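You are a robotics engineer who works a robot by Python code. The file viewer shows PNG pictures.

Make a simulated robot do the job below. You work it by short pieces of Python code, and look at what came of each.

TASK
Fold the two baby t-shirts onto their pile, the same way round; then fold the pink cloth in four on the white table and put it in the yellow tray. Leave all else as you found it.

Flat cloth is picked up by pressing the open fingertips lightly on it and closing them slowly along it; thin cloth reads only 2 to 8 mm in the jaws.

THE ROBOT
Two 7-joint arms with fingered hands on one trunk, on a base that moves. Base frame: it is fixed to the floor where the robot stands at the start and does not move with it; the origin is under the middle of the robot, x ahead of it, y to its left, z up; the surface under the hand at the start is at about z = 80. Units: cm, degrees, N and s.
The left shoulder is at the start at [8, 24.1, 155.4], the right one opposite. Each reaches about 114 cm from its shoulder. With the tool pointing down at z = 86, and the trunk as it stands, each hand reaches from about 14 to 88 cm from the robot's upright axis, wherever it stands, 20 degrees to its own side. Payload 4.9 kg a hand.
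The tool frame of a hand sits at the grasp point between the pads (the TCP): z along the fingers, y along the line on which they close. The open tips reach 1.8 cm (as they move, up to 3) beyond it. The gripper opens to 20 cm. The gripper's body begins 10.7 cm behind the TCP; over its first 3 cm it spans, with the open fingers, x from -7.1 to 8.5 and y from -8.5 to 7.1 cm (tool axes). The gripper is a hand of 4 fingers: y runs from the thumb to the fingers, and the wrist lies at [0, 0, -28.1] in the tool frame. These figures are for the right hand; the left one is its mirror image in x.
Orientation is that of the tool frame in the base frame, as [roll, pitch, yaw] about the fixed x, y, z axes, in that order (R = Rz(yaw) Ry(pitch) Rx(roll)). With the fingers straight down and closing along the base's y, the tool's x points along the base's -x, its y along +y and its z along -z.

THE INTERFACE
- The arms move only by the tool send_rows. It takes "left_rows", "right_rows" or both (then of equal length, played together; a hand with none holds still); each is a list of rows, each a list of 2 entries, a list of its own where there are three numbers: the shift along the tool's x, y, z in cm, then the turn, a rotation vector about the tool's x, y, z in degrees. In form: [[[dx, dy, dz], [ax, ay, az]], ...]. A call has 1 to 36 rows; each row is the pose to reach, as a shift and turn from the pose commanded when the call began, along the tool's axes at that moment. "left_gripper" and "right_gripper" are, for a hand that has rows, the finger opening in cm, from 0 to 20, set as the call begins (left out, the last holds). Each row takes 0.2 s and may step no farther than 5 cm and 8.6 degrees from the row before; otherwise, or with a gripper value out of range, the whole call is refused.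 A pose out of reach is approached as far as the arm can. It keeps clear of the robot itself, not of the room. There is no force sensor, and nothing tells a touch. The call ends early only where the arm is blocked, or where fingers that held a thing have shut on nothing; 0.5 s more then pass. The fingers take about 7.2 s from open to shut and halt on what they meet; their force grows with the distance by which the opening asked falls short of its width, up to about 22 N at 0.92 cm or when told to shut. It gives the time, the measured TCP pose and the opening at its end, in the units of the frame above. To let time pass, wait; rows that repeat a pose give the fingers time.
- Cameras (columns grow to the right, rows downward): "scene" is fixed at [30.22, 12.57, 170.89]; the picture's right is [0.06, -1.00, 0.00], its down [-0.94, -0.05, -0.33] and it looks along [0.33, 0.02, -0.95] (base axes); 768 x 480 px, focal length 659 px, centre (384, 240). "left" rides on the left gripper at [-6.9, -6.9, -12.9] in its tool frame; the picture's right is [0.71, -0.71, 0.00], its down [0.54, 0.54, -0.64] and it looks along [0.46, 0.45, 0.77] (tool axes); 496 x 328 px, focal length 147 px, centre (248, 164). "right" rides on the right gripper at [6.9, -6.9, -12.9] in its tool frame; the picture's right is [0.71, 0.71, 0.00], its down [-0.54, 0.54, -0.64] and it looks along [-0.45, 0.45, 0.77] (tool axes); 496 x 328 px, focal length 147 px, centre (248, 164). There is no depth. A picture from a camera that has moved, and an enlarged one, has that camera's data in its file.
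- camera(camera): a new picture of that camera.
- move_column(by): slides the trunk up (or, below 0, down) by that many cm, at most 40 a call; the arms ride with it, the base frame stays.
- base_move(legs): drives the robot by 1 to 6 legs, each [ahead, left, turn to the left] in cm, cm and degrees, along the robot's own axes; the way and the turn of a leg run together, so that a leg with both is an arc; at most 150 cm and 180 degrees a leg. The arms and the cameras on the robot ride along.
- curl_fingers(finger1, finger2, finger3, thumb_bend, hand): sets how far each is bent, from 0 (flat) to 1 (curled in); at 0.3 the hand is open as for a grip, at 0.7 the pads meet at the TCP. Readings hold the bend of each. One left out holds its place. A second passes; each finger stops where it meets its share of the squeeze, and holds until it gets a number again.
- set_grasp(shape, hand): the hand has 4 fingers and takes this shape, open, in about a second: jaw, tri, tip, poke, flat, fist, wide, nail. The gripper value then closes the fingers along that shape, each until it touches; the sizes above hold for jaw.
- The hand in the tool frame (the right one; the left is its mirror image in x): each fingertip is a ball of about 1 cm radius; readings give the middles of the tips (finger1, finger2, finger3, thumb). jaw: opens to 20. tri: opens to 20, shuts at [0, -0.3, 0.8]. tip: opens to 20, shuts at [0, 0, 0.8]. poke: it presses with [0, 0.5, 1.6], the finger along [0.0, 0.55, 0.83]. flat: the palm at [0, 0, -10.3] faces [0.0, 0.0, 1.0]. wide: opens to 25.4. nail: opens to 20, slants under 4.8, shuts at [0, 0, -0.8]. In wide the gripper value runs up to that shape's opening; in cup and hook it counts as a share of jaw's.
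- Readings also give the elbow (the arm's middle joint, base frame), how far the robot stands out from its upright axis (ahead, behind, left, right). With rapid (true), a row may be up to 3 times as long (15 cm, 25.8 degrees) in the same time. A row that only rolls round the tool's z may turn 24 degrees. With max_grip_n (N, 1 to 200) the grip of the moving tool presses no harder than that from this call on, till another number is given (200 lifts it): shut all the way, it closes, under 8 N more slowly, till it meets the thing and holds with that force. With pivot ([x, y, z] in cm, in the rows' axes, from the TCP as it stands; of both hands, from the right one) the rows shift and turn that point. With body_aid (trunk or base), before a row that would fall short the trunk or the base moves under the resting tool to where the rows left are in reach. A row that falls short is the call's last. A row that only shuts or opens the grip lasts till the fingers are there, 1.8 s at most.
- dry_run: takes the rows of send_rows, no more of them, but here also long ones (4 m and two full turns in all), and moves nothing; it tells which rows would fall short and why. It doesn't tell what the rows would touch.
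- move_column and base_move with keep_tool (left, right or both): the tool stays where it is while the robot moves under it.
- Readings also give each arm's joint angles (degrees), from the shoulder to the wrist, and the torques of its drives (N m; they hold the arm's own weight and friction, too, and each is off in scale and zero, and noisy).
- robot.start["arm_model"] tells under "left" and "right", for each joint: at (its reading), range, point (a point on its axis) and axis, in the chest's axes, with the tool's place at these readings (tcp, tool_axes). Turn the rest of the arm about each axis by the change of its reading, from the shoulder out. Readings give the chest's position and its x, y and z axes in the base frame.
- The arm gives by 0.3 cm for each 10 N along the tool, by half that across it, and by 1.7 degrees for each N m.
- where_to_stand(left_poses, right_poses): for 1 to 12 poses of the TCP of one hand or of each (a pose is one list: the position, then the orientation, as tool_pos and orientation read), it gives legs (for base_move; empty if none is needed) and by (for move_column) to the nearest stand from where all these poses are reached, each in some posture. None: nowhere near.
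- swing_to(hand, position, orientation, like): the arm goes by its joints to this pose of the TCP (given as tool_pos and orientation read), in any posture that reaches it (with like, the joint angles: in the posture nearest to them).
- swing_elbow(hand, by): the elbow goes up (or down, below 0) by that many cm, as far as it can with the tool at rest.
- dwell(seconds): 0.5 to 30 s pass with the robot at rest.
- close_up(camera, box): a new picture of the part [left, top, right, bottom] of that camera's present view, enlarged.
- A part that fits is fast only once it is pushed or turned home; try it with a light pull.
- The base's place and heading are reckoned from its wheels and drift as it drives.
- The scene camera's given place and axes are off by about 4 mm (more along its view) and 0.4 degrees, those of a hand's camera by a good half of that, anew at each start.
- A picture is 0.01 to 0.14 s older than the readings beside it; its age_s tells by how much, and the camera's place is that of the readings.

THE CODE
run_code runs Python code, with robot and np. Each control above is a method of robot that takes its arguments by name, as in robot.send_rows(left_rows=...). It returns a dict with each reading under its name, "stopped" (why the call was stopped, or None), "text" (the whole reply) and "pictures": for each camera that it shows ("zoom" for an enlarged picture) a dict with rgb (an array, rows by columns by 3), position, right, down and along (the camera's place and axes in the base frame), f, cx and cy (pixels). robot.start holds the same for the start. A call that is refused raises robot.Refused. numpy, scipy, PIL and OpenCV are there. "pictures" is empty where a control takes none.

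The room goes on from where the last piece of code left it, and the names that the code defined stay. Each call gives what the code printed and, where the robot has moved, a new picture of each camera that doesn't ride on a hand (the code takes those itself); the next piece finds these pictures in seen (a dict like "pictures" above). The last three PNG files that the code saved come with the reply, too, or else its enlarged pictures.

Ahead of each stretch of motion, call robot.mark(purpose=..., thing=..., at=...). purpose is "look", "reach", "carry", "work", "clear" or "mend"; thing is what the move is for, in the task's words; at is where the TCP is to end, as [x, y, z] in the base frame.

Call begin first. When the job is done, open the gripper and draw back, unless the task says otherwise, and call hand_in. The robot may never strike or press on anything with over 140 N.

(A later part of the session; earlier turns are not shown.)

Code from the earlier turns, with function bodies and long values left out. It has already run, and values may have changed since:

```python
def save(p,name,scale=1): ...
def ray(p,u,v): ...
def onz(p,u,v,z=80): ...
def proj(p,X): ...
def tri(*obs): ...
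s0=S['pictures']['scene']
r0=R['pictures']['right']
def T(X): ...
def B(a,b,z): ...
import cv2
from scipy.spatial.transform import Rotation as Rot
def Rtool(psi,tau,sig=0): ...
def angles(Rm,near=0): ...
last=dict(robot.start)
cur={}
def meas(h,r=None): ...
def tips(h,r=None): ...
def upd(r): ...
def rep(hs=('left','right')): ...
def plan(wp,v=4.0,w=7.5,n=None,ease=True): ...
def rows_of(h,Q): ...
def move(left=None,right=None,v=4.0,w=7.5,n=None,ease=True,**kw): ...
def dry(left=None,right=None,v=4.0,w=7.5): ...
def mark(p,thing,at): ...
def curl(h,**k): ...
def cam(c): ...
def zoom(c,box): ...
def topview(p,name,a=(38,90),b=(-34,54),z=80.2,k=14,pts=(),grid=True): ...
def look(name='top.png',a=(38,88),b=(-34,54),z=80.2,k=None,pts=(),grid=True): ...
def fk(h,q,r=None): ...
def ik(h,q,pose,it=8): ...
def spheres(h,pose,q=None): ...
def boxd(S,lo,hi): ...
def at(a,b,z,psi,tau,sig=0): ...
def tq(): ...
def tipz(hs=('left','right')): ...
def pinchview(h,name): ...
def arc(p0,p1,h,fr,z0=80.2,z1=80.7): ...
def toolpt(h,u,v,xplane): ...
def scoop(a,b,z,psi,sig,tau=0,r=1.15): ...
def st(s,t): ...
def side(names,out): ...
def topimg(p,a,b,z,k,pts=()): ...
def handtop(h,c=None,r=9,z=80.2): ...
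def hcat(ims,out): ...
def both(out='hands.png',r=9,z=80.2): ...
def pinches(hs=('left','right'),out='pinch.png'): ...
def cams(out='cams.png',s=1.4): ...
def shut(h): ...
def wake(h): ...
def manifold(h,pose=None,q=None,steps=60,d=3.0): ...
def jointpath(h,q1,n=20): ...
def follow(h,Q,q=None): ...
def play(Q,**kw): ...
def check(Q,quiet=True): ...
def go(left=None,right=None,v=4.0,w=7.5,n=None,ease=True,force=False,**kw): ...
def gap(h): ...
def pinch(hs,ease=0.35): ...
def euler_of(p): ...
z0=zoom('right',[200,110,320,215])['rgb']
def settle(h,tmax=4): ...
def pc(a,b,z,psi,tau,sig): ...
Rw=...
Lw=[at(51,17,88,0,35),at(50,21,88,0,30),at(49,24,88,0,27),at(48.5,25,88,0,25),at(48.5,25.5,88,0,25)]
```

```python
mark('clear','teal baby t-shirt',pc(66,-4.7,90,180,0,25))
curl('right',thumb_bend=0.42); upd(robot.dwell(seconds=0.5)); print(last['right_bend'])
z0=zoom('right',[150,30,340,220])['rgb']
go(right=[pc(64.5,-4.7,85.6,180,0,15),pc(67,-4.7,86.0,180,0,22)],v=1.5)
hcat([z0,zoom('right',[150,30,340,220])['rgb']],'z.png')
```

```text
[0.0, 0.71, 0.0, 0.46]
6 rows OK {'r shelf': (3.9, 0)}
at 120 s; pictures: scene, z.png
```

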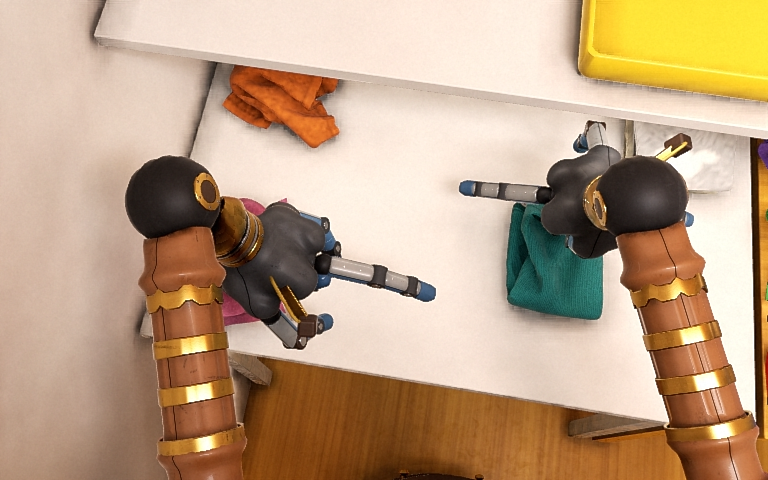

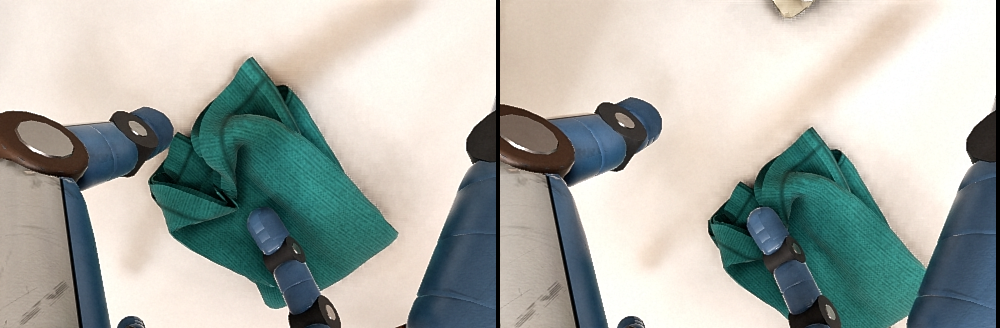

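```python
go(right=[pc(64,-6,91,180,0,25),pc(52,-8,92,180,0,28),pc(40,-8,90,180,0,32)])
ps=look('top.png',a=(46,74),b=(-18,10)); cams()
```

```text
10 rows OK {'r shelf': (2.9, 2)}
at 123 s; pictures: scene, top.png, cams.png
```

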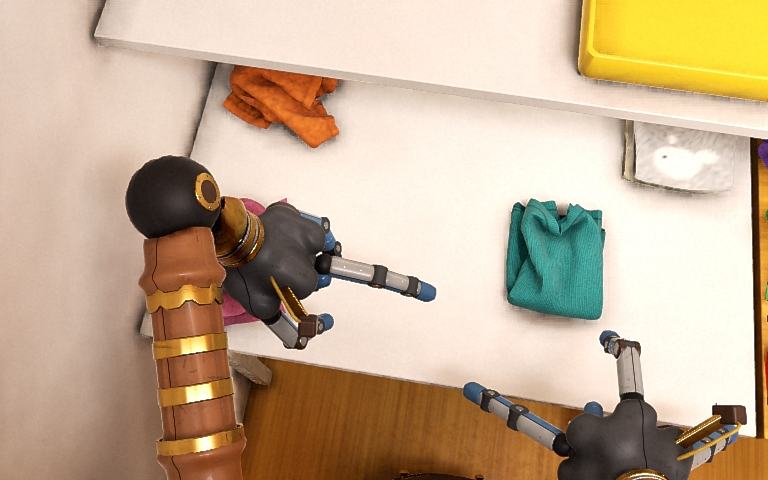

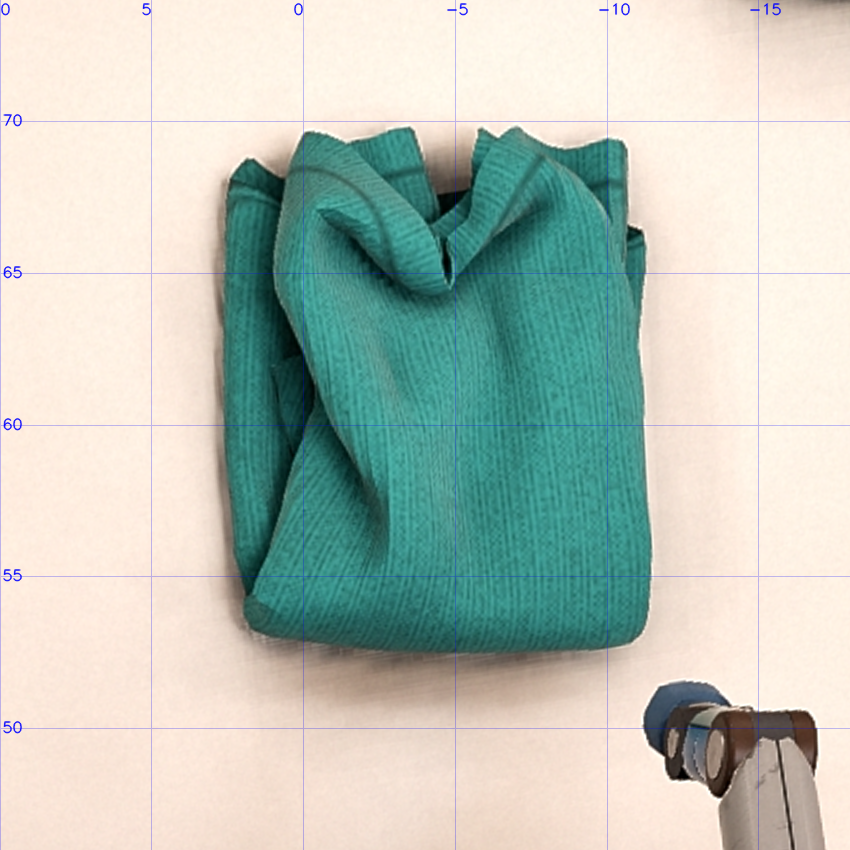

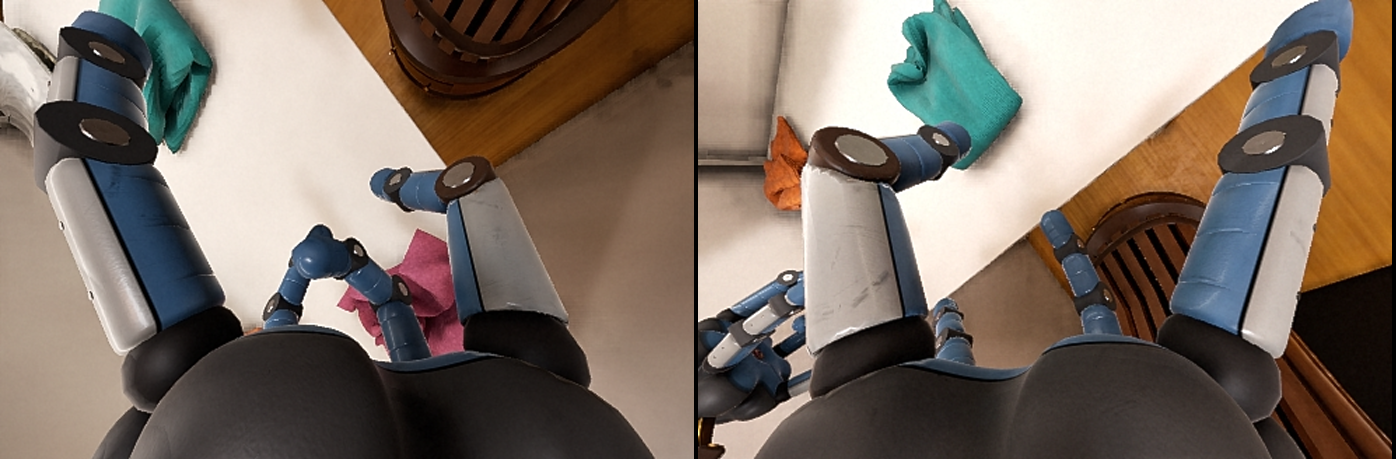

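```python
pr=zoom('right',[125,0,245,110]); ps=zoom('scene',[490,185,620,330]); save(pr,'z1.png',2); save(ps,'z2.png',1.3); save(zoom('left',[90,0,170,120]),'z3.png',1.5)
```

```text
at 123 s; pictures: z1.png, z2.png, z3.png
```

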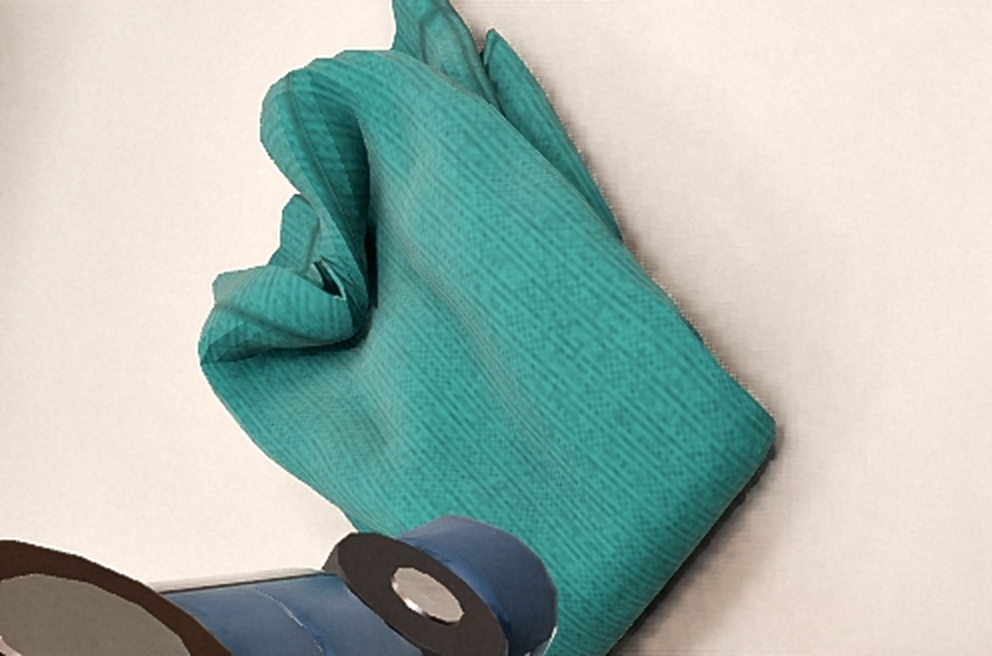

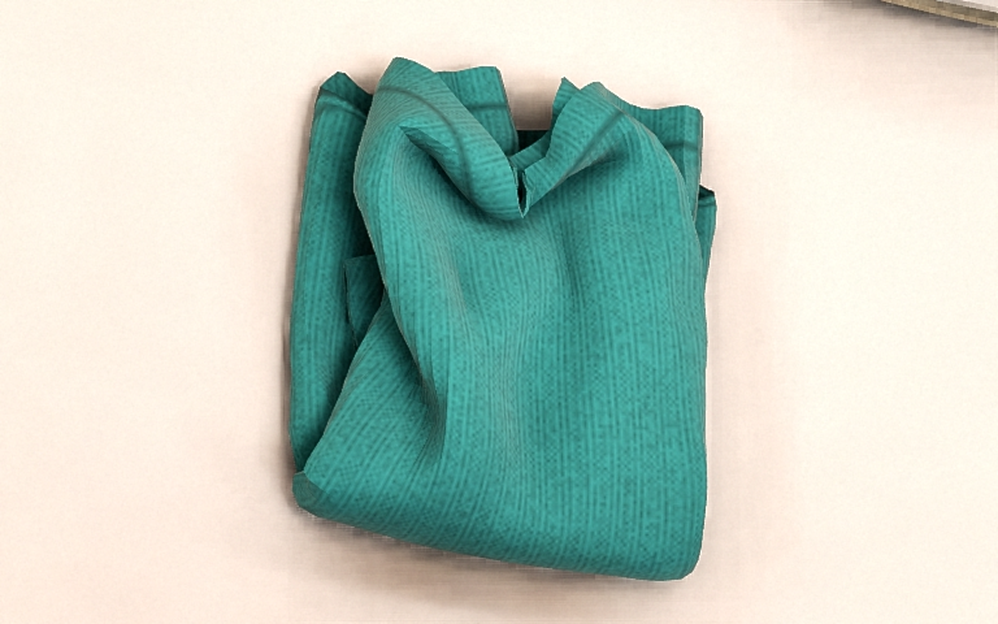

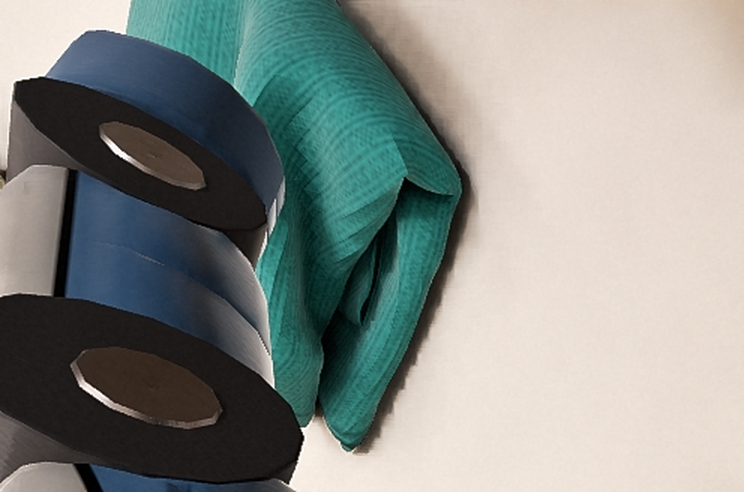

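```python
for nm,(a,b_) in dict(vtip=((522,213),(345,298)),lhorn=((398,58),(217,273)),rhorn=((600,84),(290,72)),dimple=((402,127),(203,362)),rsh=((716,197),(492,30)),rnear=((690,572),(774,425))).items():
    X,e=tri((ps,a[0]/1.3,a[1]/1.3),(pr,b_[0]/2,b_[1]/2)); print(nm,T(X),e)
```

```text
vtip [62.97 -3.78 84.19] [array([-2. ,  1.7]), array([-0.9, -2.4])]
lhorn [68.65  0.18 82.81] [array([ 4.2, -3.3]), array([2. , 4.8])]
rhorn [68.25 -6.21 83.53] [array([-0.6,  0.4]), array([-0.2, -0.7])]
dimple [64.83  0.52 85.41] [array([-1.7,  1.5]), array([-0.9, -1.9])]
rsh [ 65.7  -10.78  81.39] [array([-1.9,  1.1]), array([-0.4, -2.4])]
rnear [ 52.55 -10.49  81.66] [array([-3. ,  3.6]), array([-1.1, -4. ])]
at 123 s; pictures: none, as the robot has not moved
```

```python
mark('work','teal baby t-shirt',at(59.9,-3.9,81.3,0,35,-16))
curl('left',finger2=0.69,thumb_bend=0.69)
go(left=[at(55,10,89,0,32,-8),at(59,-2.5,86.5,0,35,-16),at(59.7,-3.9,83.5,0,35,-16)],right=[pc(38,-8,89,180,0,34),pc(36,-7,87,180,0,36),pc(35,-6,85.5,180,0,37)])
move(left=[at(59.7,-3.9,81.3,0,35,-16)],v=0.8); tipz(['left']); print(tips('left')[[1,3]])
z0=zoom('left',[170,70,350,220])['rgb']
curl('left',finger2=0.44); upd(robot.dwell(seconds=0.5)); print(last['left_bend'],tips('left')[[1,3]])
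hcat([z0,zoom('left',[170,70,350,220])['rgb']],'z.png'); save(cam('right'),'r.png',2)
```

```text
11 rows OK {} 
   left tip bottoms [81.63 81.31] dz 0.0 dang [-0.   0.   0.1] gap 0.02 [0.07, 0.69, 1.0, 0.7]
[[60.82 -3.96 82.63]
 [58.83 -3.77 82.31]]
[0.07, 0.57, 1.0, 0.7] [[63.58 -3.97 83.34]
 [58.84 -3.76 82.29]]
at 131 s; pictures: scene, z.png, r.png
```

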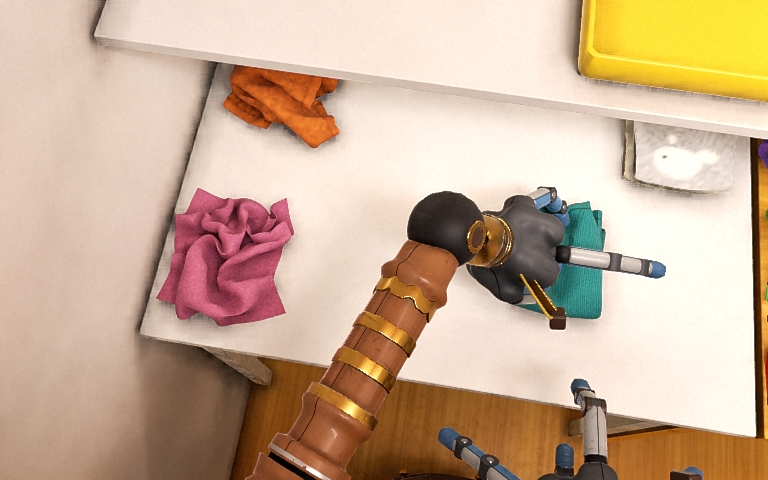

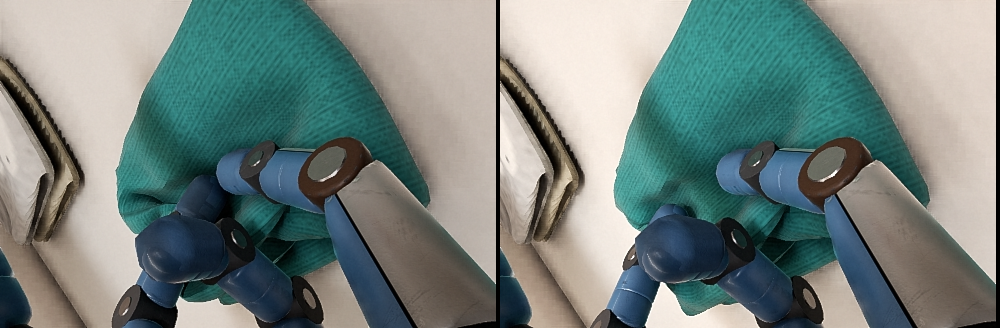

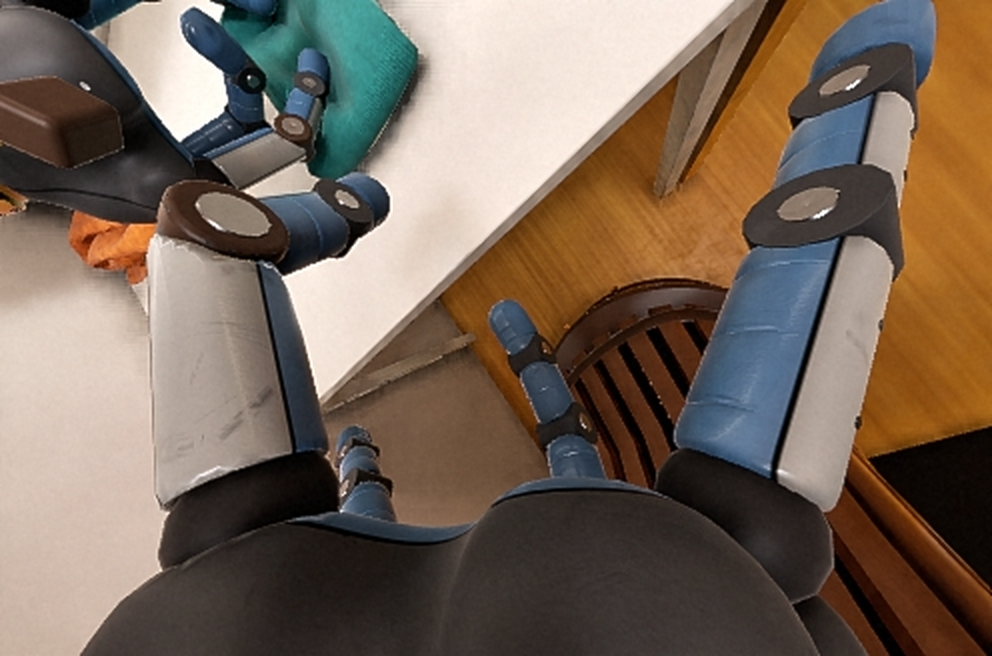

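```python
upd(robot.dwell(seconds=1.5)); print(last['left_bend'],tips('left')[[1,3]])
hcat([zoom('left',[150,70,350,250])['rgb'],zoom('right',[90,0,230,100])['rgb'],cv2.resize(zoom('scene',[490,175,620,330])['rgb'],None,fx=.68,fy=.68)],'z.png')
```

```text
[0.07, 0.44, 1.0, 0.7] [[66.85 -4.   84.23]
 [58.84 -3.76 82.29]]
at 133 s; pictures: scene, z.png
```

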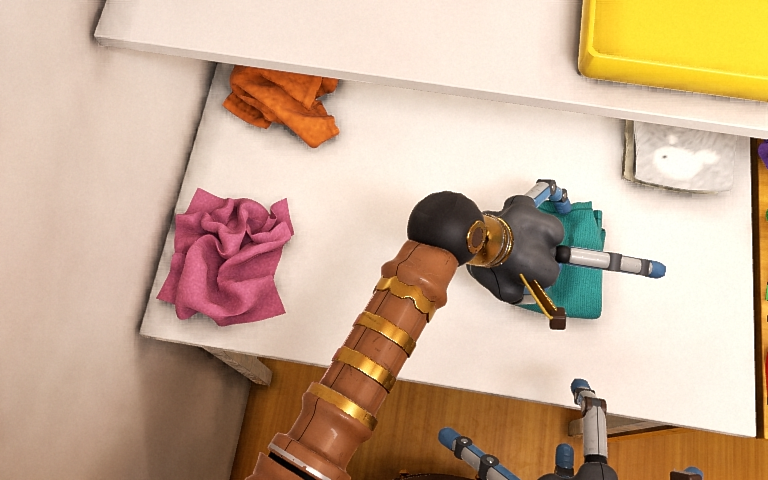

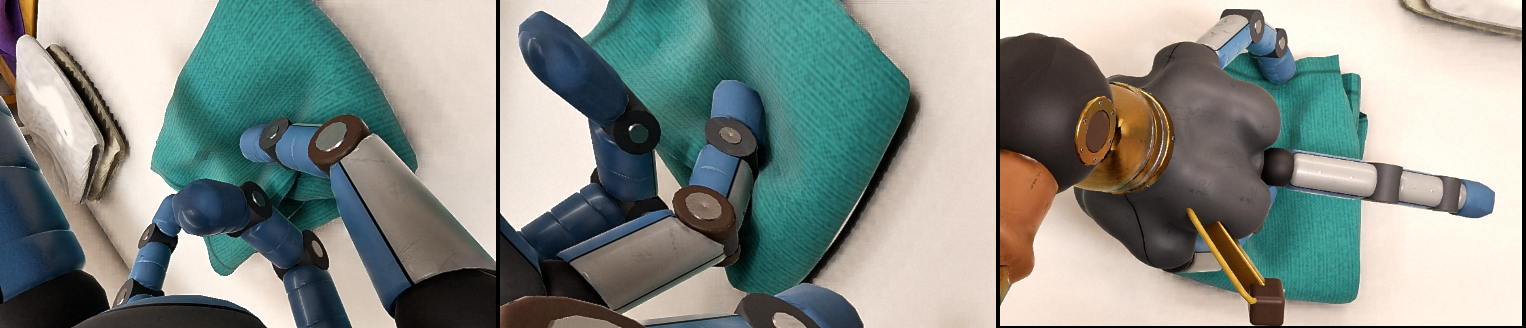

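```python
Rm=Rtool(0,35,-2); th_t=np.array(last['left_fingertips'][3])
p1=np.r_[np.array([58.84,-3.8,82.0])-Rm@th_t,0,35,-2]
go(left=[p1],right=[pc(35,-17,85.5,180,0,37)],v=2.5,w=4); tipz(['left'])
p2=p1+[-16,-1.0,0,0,0,0]
mark('work','teal baby t-shirt',p2)
go(left=[p1+[-5,-0.3,0,0,0,0],p2],right=[pc(35,-23,85.5,180,0,37),pc(35,-25,85,180,0,37)],v=1.6); tipz(['left'])
look('top.png',a=(30,60),b=(-20,10))
```

```text
7 rows OK {} 
   left tip bottoms [81.   81.18] dz 0.08 dang [ 0.2  0.1 -0.5] gap 6.07 [0.07, 0.44, 1.0, 0.71]
13 rows OK {} 
   left tip bottoms [80.89 81.21] dz -0.0 dang [-0.1 -0.1 -0.2] gap 6.01 [0.07, 0.44, 1.0, 0.72]
at 138 s; pictures: scene, top.png
```

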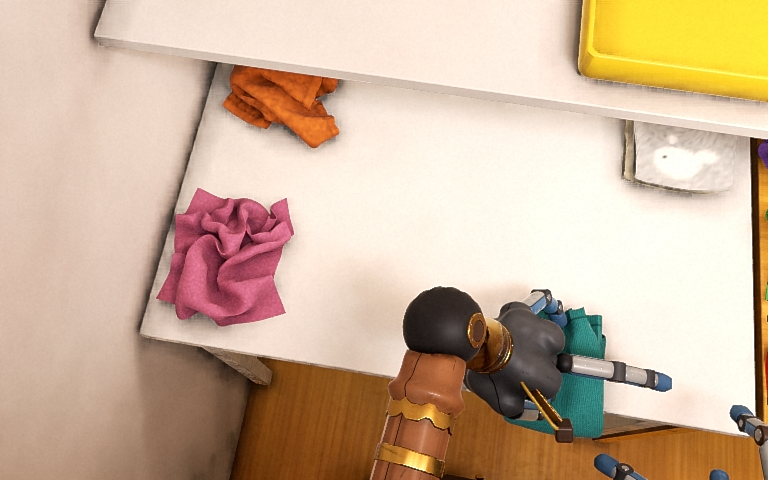

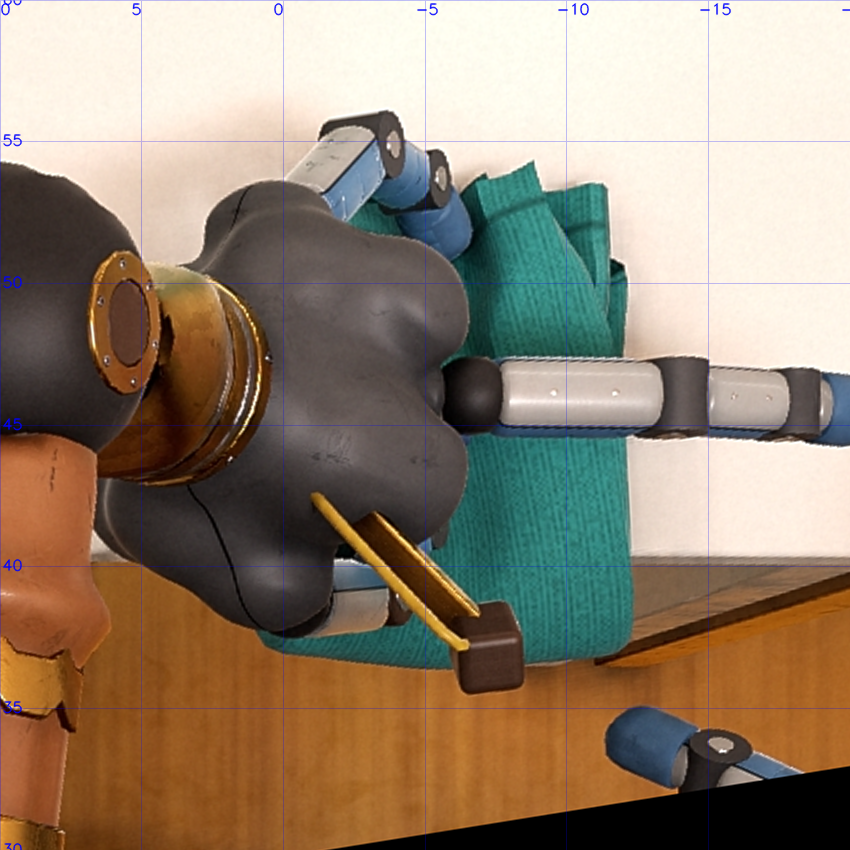

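```python
mark('reach','teal baby t-shirt',scoop(39.1,-5.4,80.4,180,42))
curl('right',thumb_bend=0.27)
go(left=[cur['left']+[0,1,5,0,0,0],at(48,8,89,0,35),at(52,18,89,0,33),at(54,22,89,0,32)],right=[pc(35,-24.5,85,180,0,37),pc(34.5,-17,84,180,0,39),scoop(33.8,-8,80.5,180,41),scoop(34.3,-5.4,77,180,42)])
print(last['right_bend']); save(cam('right'),'r.png',2); look('top.png',a=(30,60),b=(-20,10))
```

```text
11 rows OK {} 
[0.0, 0.71, 0.0, 0.3]
at 143 s; pictures: scene, r.png, top.png
```

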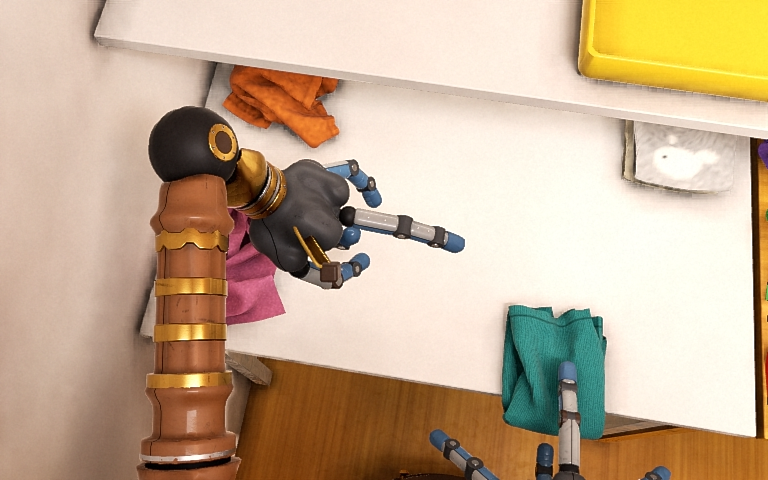

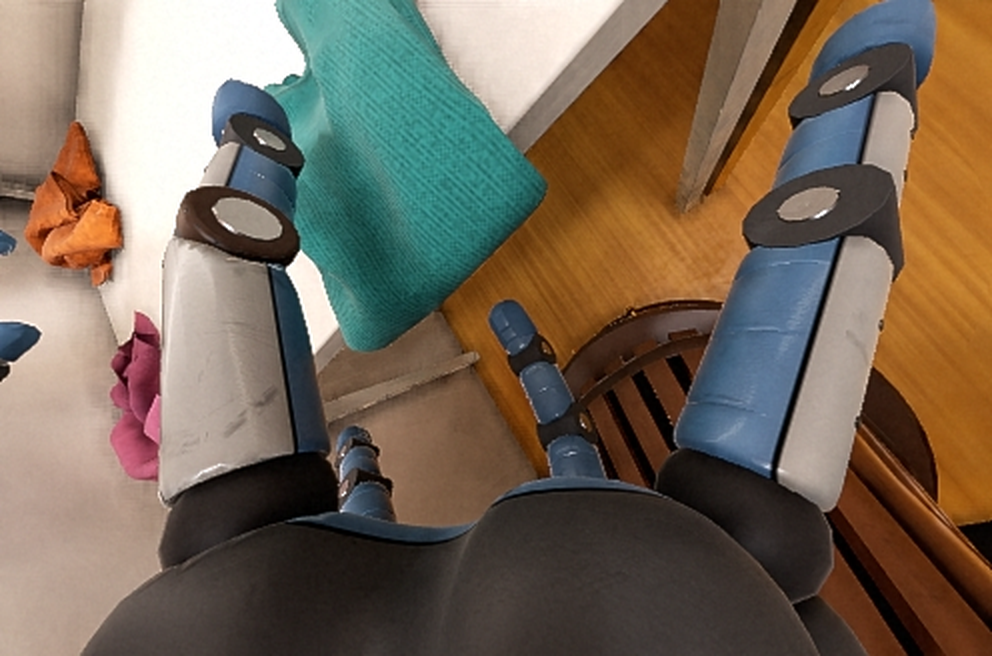

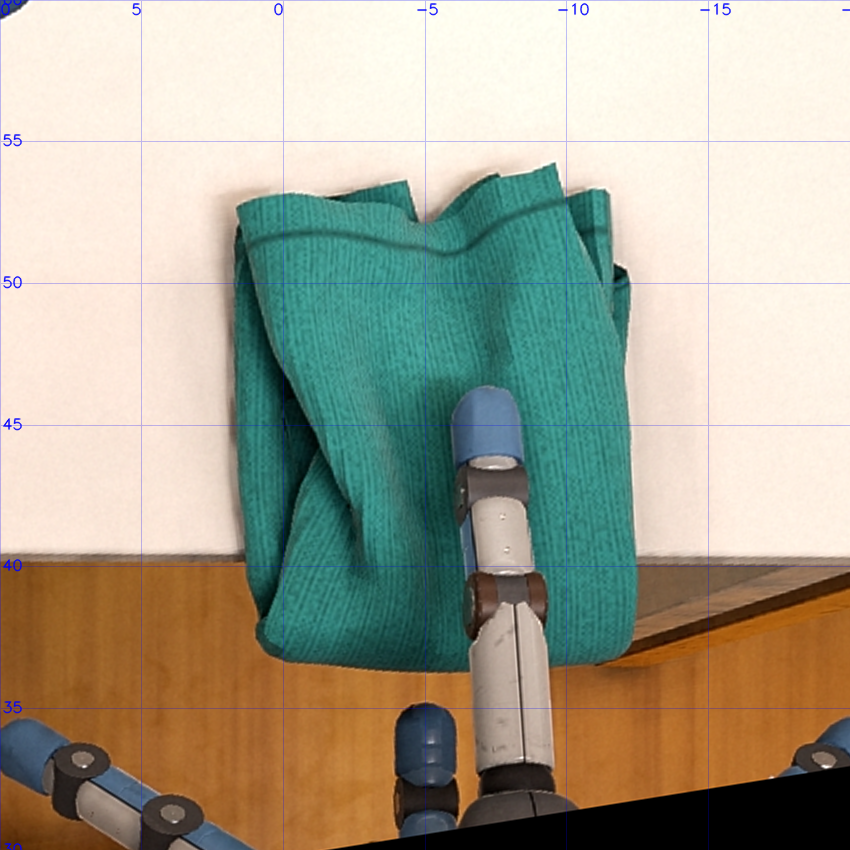

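```python
go(right=[scoop(37.8,-5.4,77.0,180,42),scoop(38.8,-5.4,78.3,180,42),scoop(38.9,-5.4,80.5,180,42)],v=1.3); print(tips('right')[1],meas('right')-cur['right'])
curl('right',finger2=0.71,thumb_bend=0.73); settle('right')
hcat([zoom('right',[150,40,330,220])['rgb'],cv2.resize(zoom('scene',[480,290,640,450])['rgb'],None,fx=.68,fy=.68)],'z.png')
```

```text
8 rows OK {'r table': (1.2, 4)} 
[39.17 -5.44 80.74] [ 0.   -0.04 -0.09  0.19 -0.13 -0.1 ]
right gap 0.78 [0.0, 0.68, 0.0, 0.69] [[0.0, 1.48, 0.91], [0.02, -1.3, 0.93]]
at 148 s; pictures: scene, z.png
```

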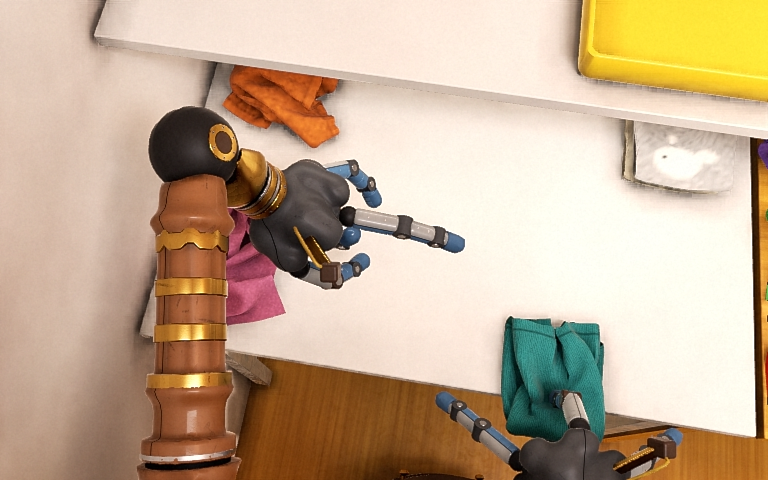

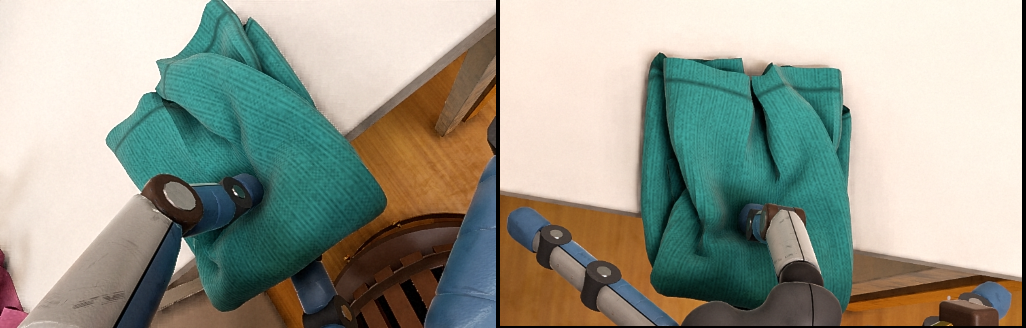

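```python
W=[pc(41.5,-5.6,86,180,0,36),pc(45.5,-7,93,178,0,22),pc(48,-11,97.5,150,0,8),pc(49,-17,98,90,0,0),pc(51,-20,98,30,-6,-10),pc(56,-21,97.5,0,0,-32)]
Q=dry(right=W,v=3,w=7.5); check(Q,quiet=False)
q,e=follow('right',Q['right'])
for W2 in ([pc(68,-21,96,0,0,-62),pc(80,-21,94.5,0,0,-72)],):
    c0=cur['right'].copy(); cur['right']=Q['right'][-1]; Q2=plan(dict(right=W2)); cur['right']=c0
    qq=q.copy()
    for p in Q2['right']: qq,e=ik('right',qq,p); print(qq.round(0),fk('right',qq)[2][3].round(0),boxd(spheres('right',p,qq),(65.5,-80,111),(100,60,113.2)).min().round(1))
```

```text
33 rows: every row is in reach
right fingertips at the last pose, as now bent (base frame): [[53.9, -11.9, 99.2], [54.8, -26.6, 98.1], [51.1, -40.9, 99.2], [52.6, -26.4, 96.7]]
33 rows BAD {'r shelf': (7.4, 18), 'r wall': (32.4, 18), 'r table': (3.1, 0), 'r ik': (-2.8, 20), 'r lim': (0.0, 11), 'arms': (5.1, 7)} {'right': [4.0, -18.0, -2.0, 128.0, -2.0, -78.0, 3.0]}
[  4. -18.  -2. 127.  -2. -75.   3.] [  0. -23. 112.] 9.2
[  4. -20.  -2. 126.  -3. -68.   3.] [ -1. -23. 112.] 8.8
[  4. -21.  -2. 123.  -3. -57.   4.] [ -2. -23. 112.] 8.1
[  4. -21.  -2. 119.  -4. -47.   4.] [ -2. -23. 112.] 7.4
[  5. -19.  -2. 114.  -5. -36.   5.] [ -0. -23. 112.] 6.6
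[  5. -16.  -2. 108.  -6. -28.   6.] [  2. -23. 111.] 5.0
[  6. -12.  -2. 101.  -7. -22.   7.] [  5. -23. 111.] 4.0
[  6.  -8.  -3.  95.  -8. -17.   8.] [  8. -23. 111.] 4.1
[  7.  -5.  -4.  91. -10. -15.  10.] [ 11. -23. 111.] 4.6
[  7.  -3.  -4.  89. -10. -14.  11.] [ 12. -23. 111.] 4.9
at 148 s; pictures: scene
```

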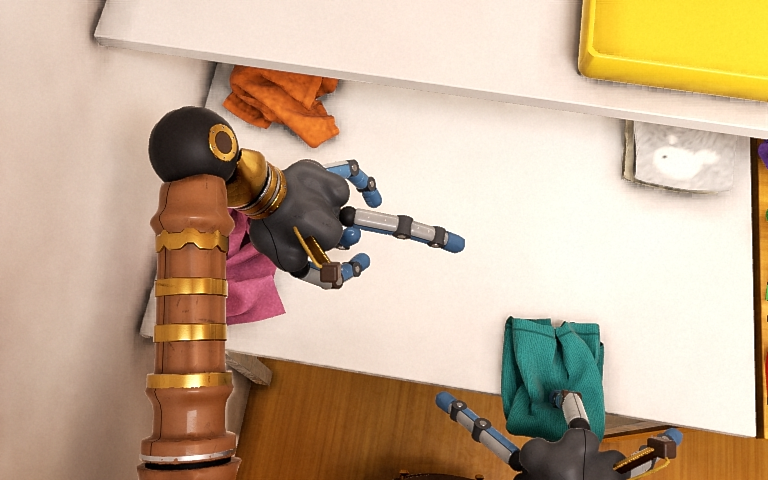

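```python
def lean(a,b,z,psi,lam,az=180):
    "pinch centre at (a,b,z); wrist leans lam degrees toward azimuth az"
    ax=np.array([-np.sin(np.radians(az)),np.cos(np.radians(az)),0])
    Rm=Rot.from_rotvec(ax*np.radians(lam)).as_matrix()@Rtool(psi,0,0)
    return np.r_[np.array([a,b,z])-0.8*Rm[:,2],angles(Rm,psi)]
W=[lean(41.5,-5.6,86,180,36),lean(45.5,-7,92.5,177,25),lean(49,-11,96.5,150,19),lean(51,-16,97,105,18),lean(52,-19,97,60,19),lean(54,-20.5,97,22,24),lean(58,-21,96.5,0,40)]
mark('carry','teal baby t-shirt',(77,-21,86))
go(right=W,v=3,w=7.5); print(gap('right')); cams()
```

```text
31 rows OK {} 
0.474126108346141
at 155 s; pictures: scene, cams.png
```

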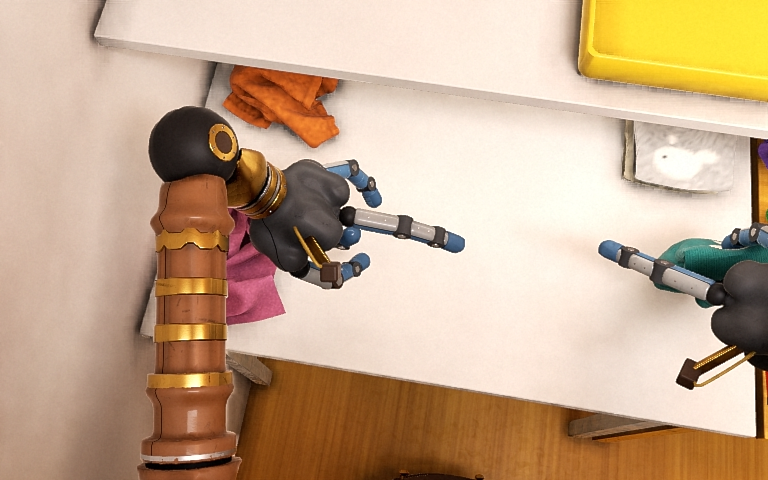

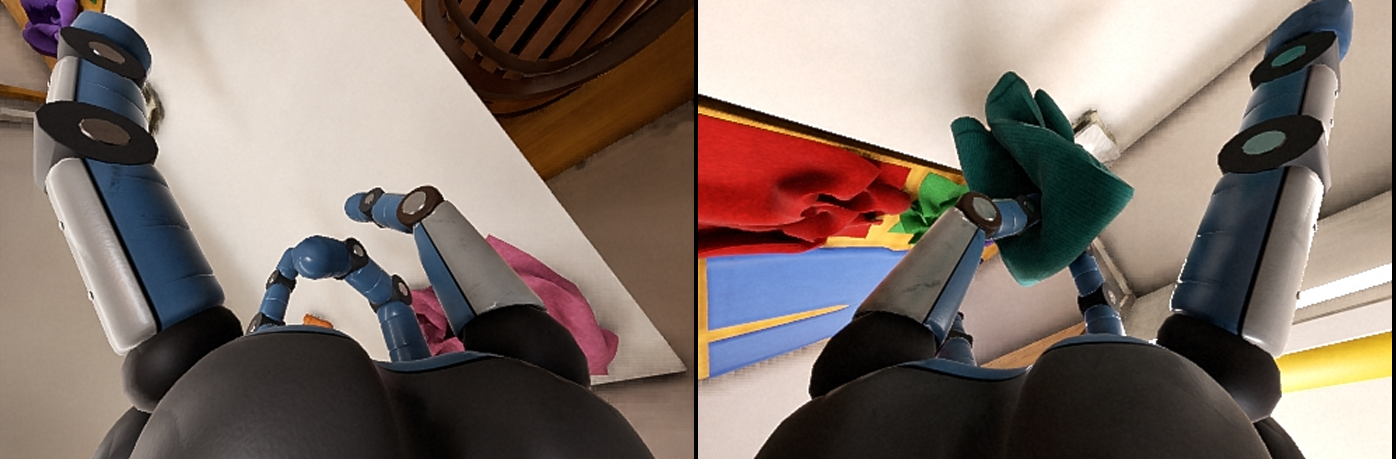

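```python
go(right=[lean(64,-21,96.5,0,68)],left=[at(60,12,89,3,60)],v=3,w=6); print(gap('right'))
pl=cam('left'); save(pl,'l.png',2); save(cam('right'),'r.png',2)
```

```text
7 rows OK {} 
0.6543172380105529
at 158 s; pictures: scene, l.png, r.png
```

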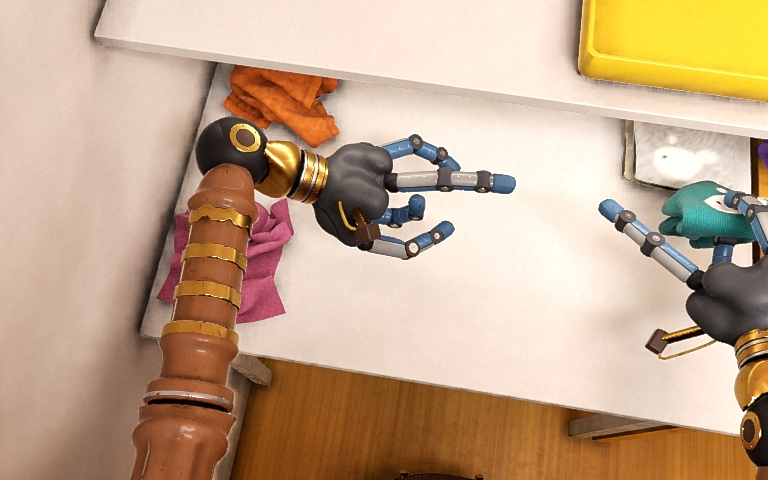

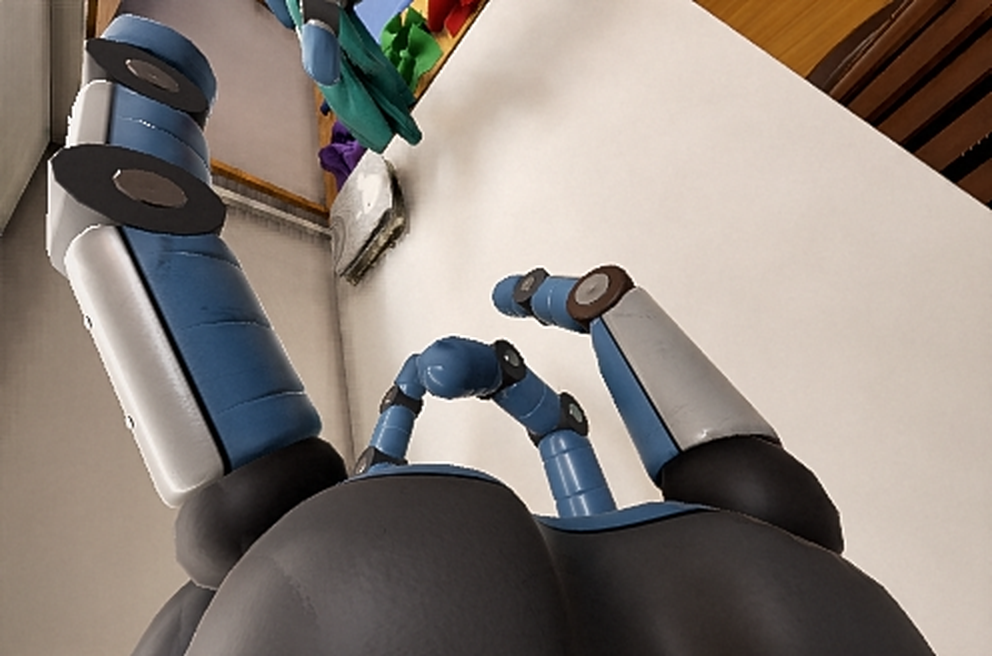

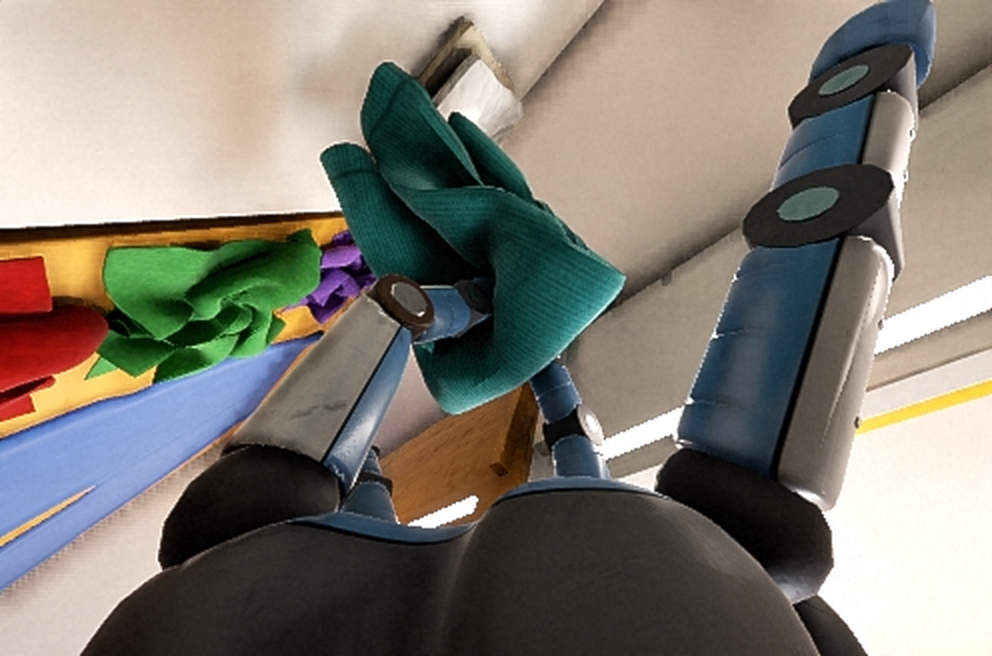

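```python
pl=zoom('left',[110,0,250,150]); save(pl,'z1.png',2.2); print(T(pl['position']))
ps=zoom('scene',[610,100,768,260]); save(ps,'z2.png',1.3)
pr=zoom('right',[130,0,330,220]); save(pr,'z3.png',2)
```

```text
[ 52.61  20.07 102.87]
at 159 s; pictures: z1.png, z2.png, z3.png
```

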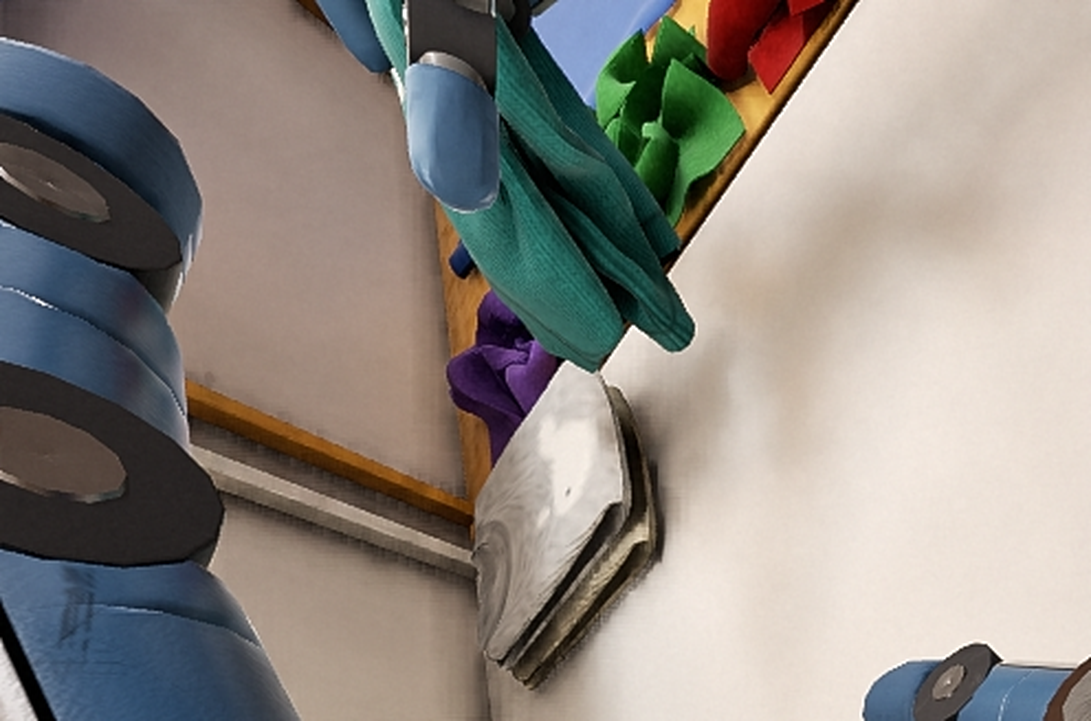

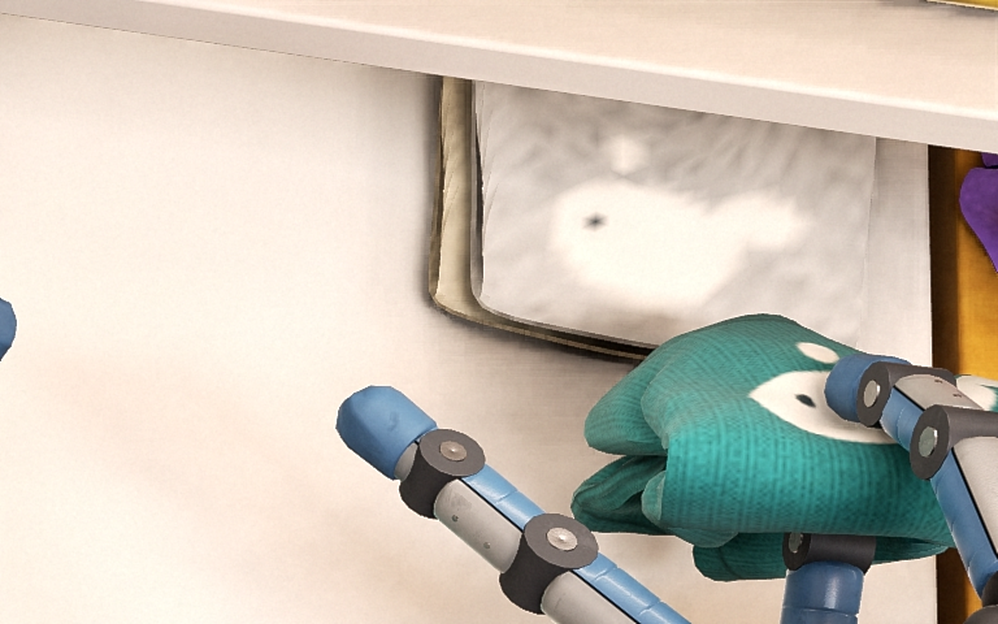

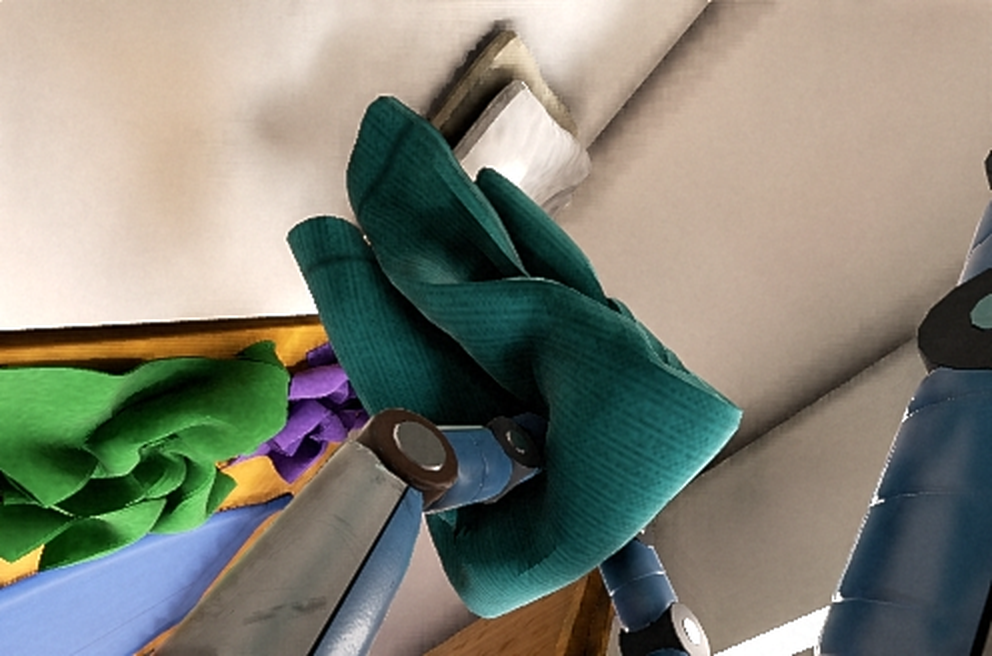

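```python
for nm,obs in dict(chestL=[(pl,597/2.2,370/2.2),(pr,487/2,170/2),(ps,590/1.3,440/1.3)],hemL=[(pl,685/2.2,348/2.2),(pr,385/2,97/2),(ps,578/1.3,515/1.3)],hemR=[(pl,678/2.2,245/2.2),(pr,292/2,232/2),(ps,705/1.3,572/1.3)],
   pileNL=[(pl,617/2.2,505/2.2),(pr,520/2,81/2),(ps,482/1.3,297/1.3)],eye=[(pl,568/2.2,491/2.2),(ps,595/1.3,221/1.3)],pileFL=[(pl,492/2.2,658/2.2),(pr,590/2,160/2),(r0,48,151)]).items():
    X,e=tri(*obs); print(nm,T(X),e)
for zz in(83,83.5,84): print(zz,T(onz(pl,476/2.2,520/2.2,zz)),T(onz(pl,568/2.2,362/2.2,zz)),T(onz(s0,733,191,zz)),T(onz(pl,476/2.2,590/2.2,zz)))
print(tips('right'))
```

```text
chestL [ 68.33 -16.84  86.6 ] [array([ 6. , -4.8]), array([0.2, 1.8]), array([ -3.9, -17.3])]
hemL [ 65.85 -17.67  83.58] [array([0.4, 0. ]), array([0.1, 3.5]), array([-3.6,  0.1])]
hemR [ 63.64 -22.22  84.64] [array([-0.6,  1.7]), array([ 3.8, -2.2]), array([6.7, 8. ])]
pileNL [ 74.03 -14.13  83.09] [array([0.7, 1.2]), array([0.6, 4.7]), array([-3.3,  3.8])]
eye [ 77.41 -18.17  83.82] [array([-1.4,  1.4]), array([1.2, 5.3])]
pileFL [ 87.97 -13.68  83.58] [array([ 0.5, -0.4]), array([-0.4,  3.2]), array([3.6, 0.5])]
83 [ 89.07 -27.75  83.  ] [ 75.52 -29.52  83.  ] [ 74.17 -28.31  83.  ] [ 90.19 -21.71  83.  ]
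83.5 [ 88.15 -26.55  83.5 ] [ 74.94 -28.27  83.5 ] [ 73.91 -28.06  83.5 ] [ 89.25 -20.66  83.5 ]
84 [ 87.24 -25.34  84.  ] [ 74.37 -27.03  84.  ] [ 73.65 -27.81  84.  ] [ 88.3  -19.61  84.  ]
[[ 62.02  -6.34  97.26]
 [ 64.92 -20.78  97.92]
 [ 62.1  -35.54  97.14]
 [ 63.58 -20.95  95.64]]
at 159 s; pictures: none, as the robot has not moved
```

```python
W1=[lean(70,-21,98,0,76),lean(89.5,-21,98,0,80)]
W2=[lean(88.5,-21,96.3,0,78),lean(85.5,-21,94,0,73),lean(81.5,-21,90.5,0,66),lean(78,-21,86.6,0,58)]
Q=dry(right=W1+W2,v=3); check(Q,quiet=False)
qq=np.array(last['right_joint angles'])
for p in Q['right']: qq,e=ik('right',qq,p); print(p[[0,2]].round(0),qq.round(0),round(e,1))
```

```text
16 rows: every row is in reach
right fingertips at the last pose, as now bent (base frame): [[75.1, -14.0, 87.6], [76.7, -28.6, 87.8], [72.3, -43.0, 87.6], [74.9, -28.6, 85.8]]
16 rows OK {'r shelf': (2.7, 5), 'r wall': (6.5, 9), 'r table': (4.3, 15), 'r ik': (-0.0, 15), 'r lim': (36.6, 0), 'arms': (12.3, 0)} {'right': [45.0, -2.0, -40.0, 85.0, -3.0, -25.0, 2.0]}
[64. 97.] [ 12. -23.  -7. 110.  -2. -18.  -1.] 0.0
[66. 98.] [ 13. -21.  -7. 108.  -2. -14.  -0.] 0.0
[69. 98.] [ 14. -18.  -8. 104.  -3. -11.   0.] 0.0
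[72. 98.] [ 15. -14. -10. 100.  -3. -10.   1.] 0.0
[75. 98.] [ 17. -10. -12.  97.  -5.  -9.   3.] 0.0
[78. 98.] [ 21.  -7. -16.  93.  -7.  -8.   6.] 0.0
[81. 98.] [ 25.  -3. -21.  88. -14.  -7.  13.] 0.0
[84. 98.] [ 27.   2. -25.  84. -28.  -7.  29.] 0.0
[87. 98.] [ 22.   6. -21.  79. -42.  -6.  45.] 0.0
[88. 97.] [ 19.   8. -19.  76. -46.  -6.  49.] 0.0
[86. 95.] [ 31.   6. -32.  78. -30. -10.  34.] 0.0
[84. 93.] [ 40.   3. -39.  81. -17. -13.  20.] 0.0
[81. 91.] [ 43.   1. -41.  83. -10. -17.  11.] 0.0
[79. 89.] [ 45.  -1. -40.  85.  -5. -21.   5.] 0.0
[78. 88.] [ 45.  -2. -40.  85.  -4. -24.   3.] 0.0
[77. 87.] [ 45.  -2. -40.  85.  -3. -25.   2.] 0.0
at 159 s; pictures: scene
```

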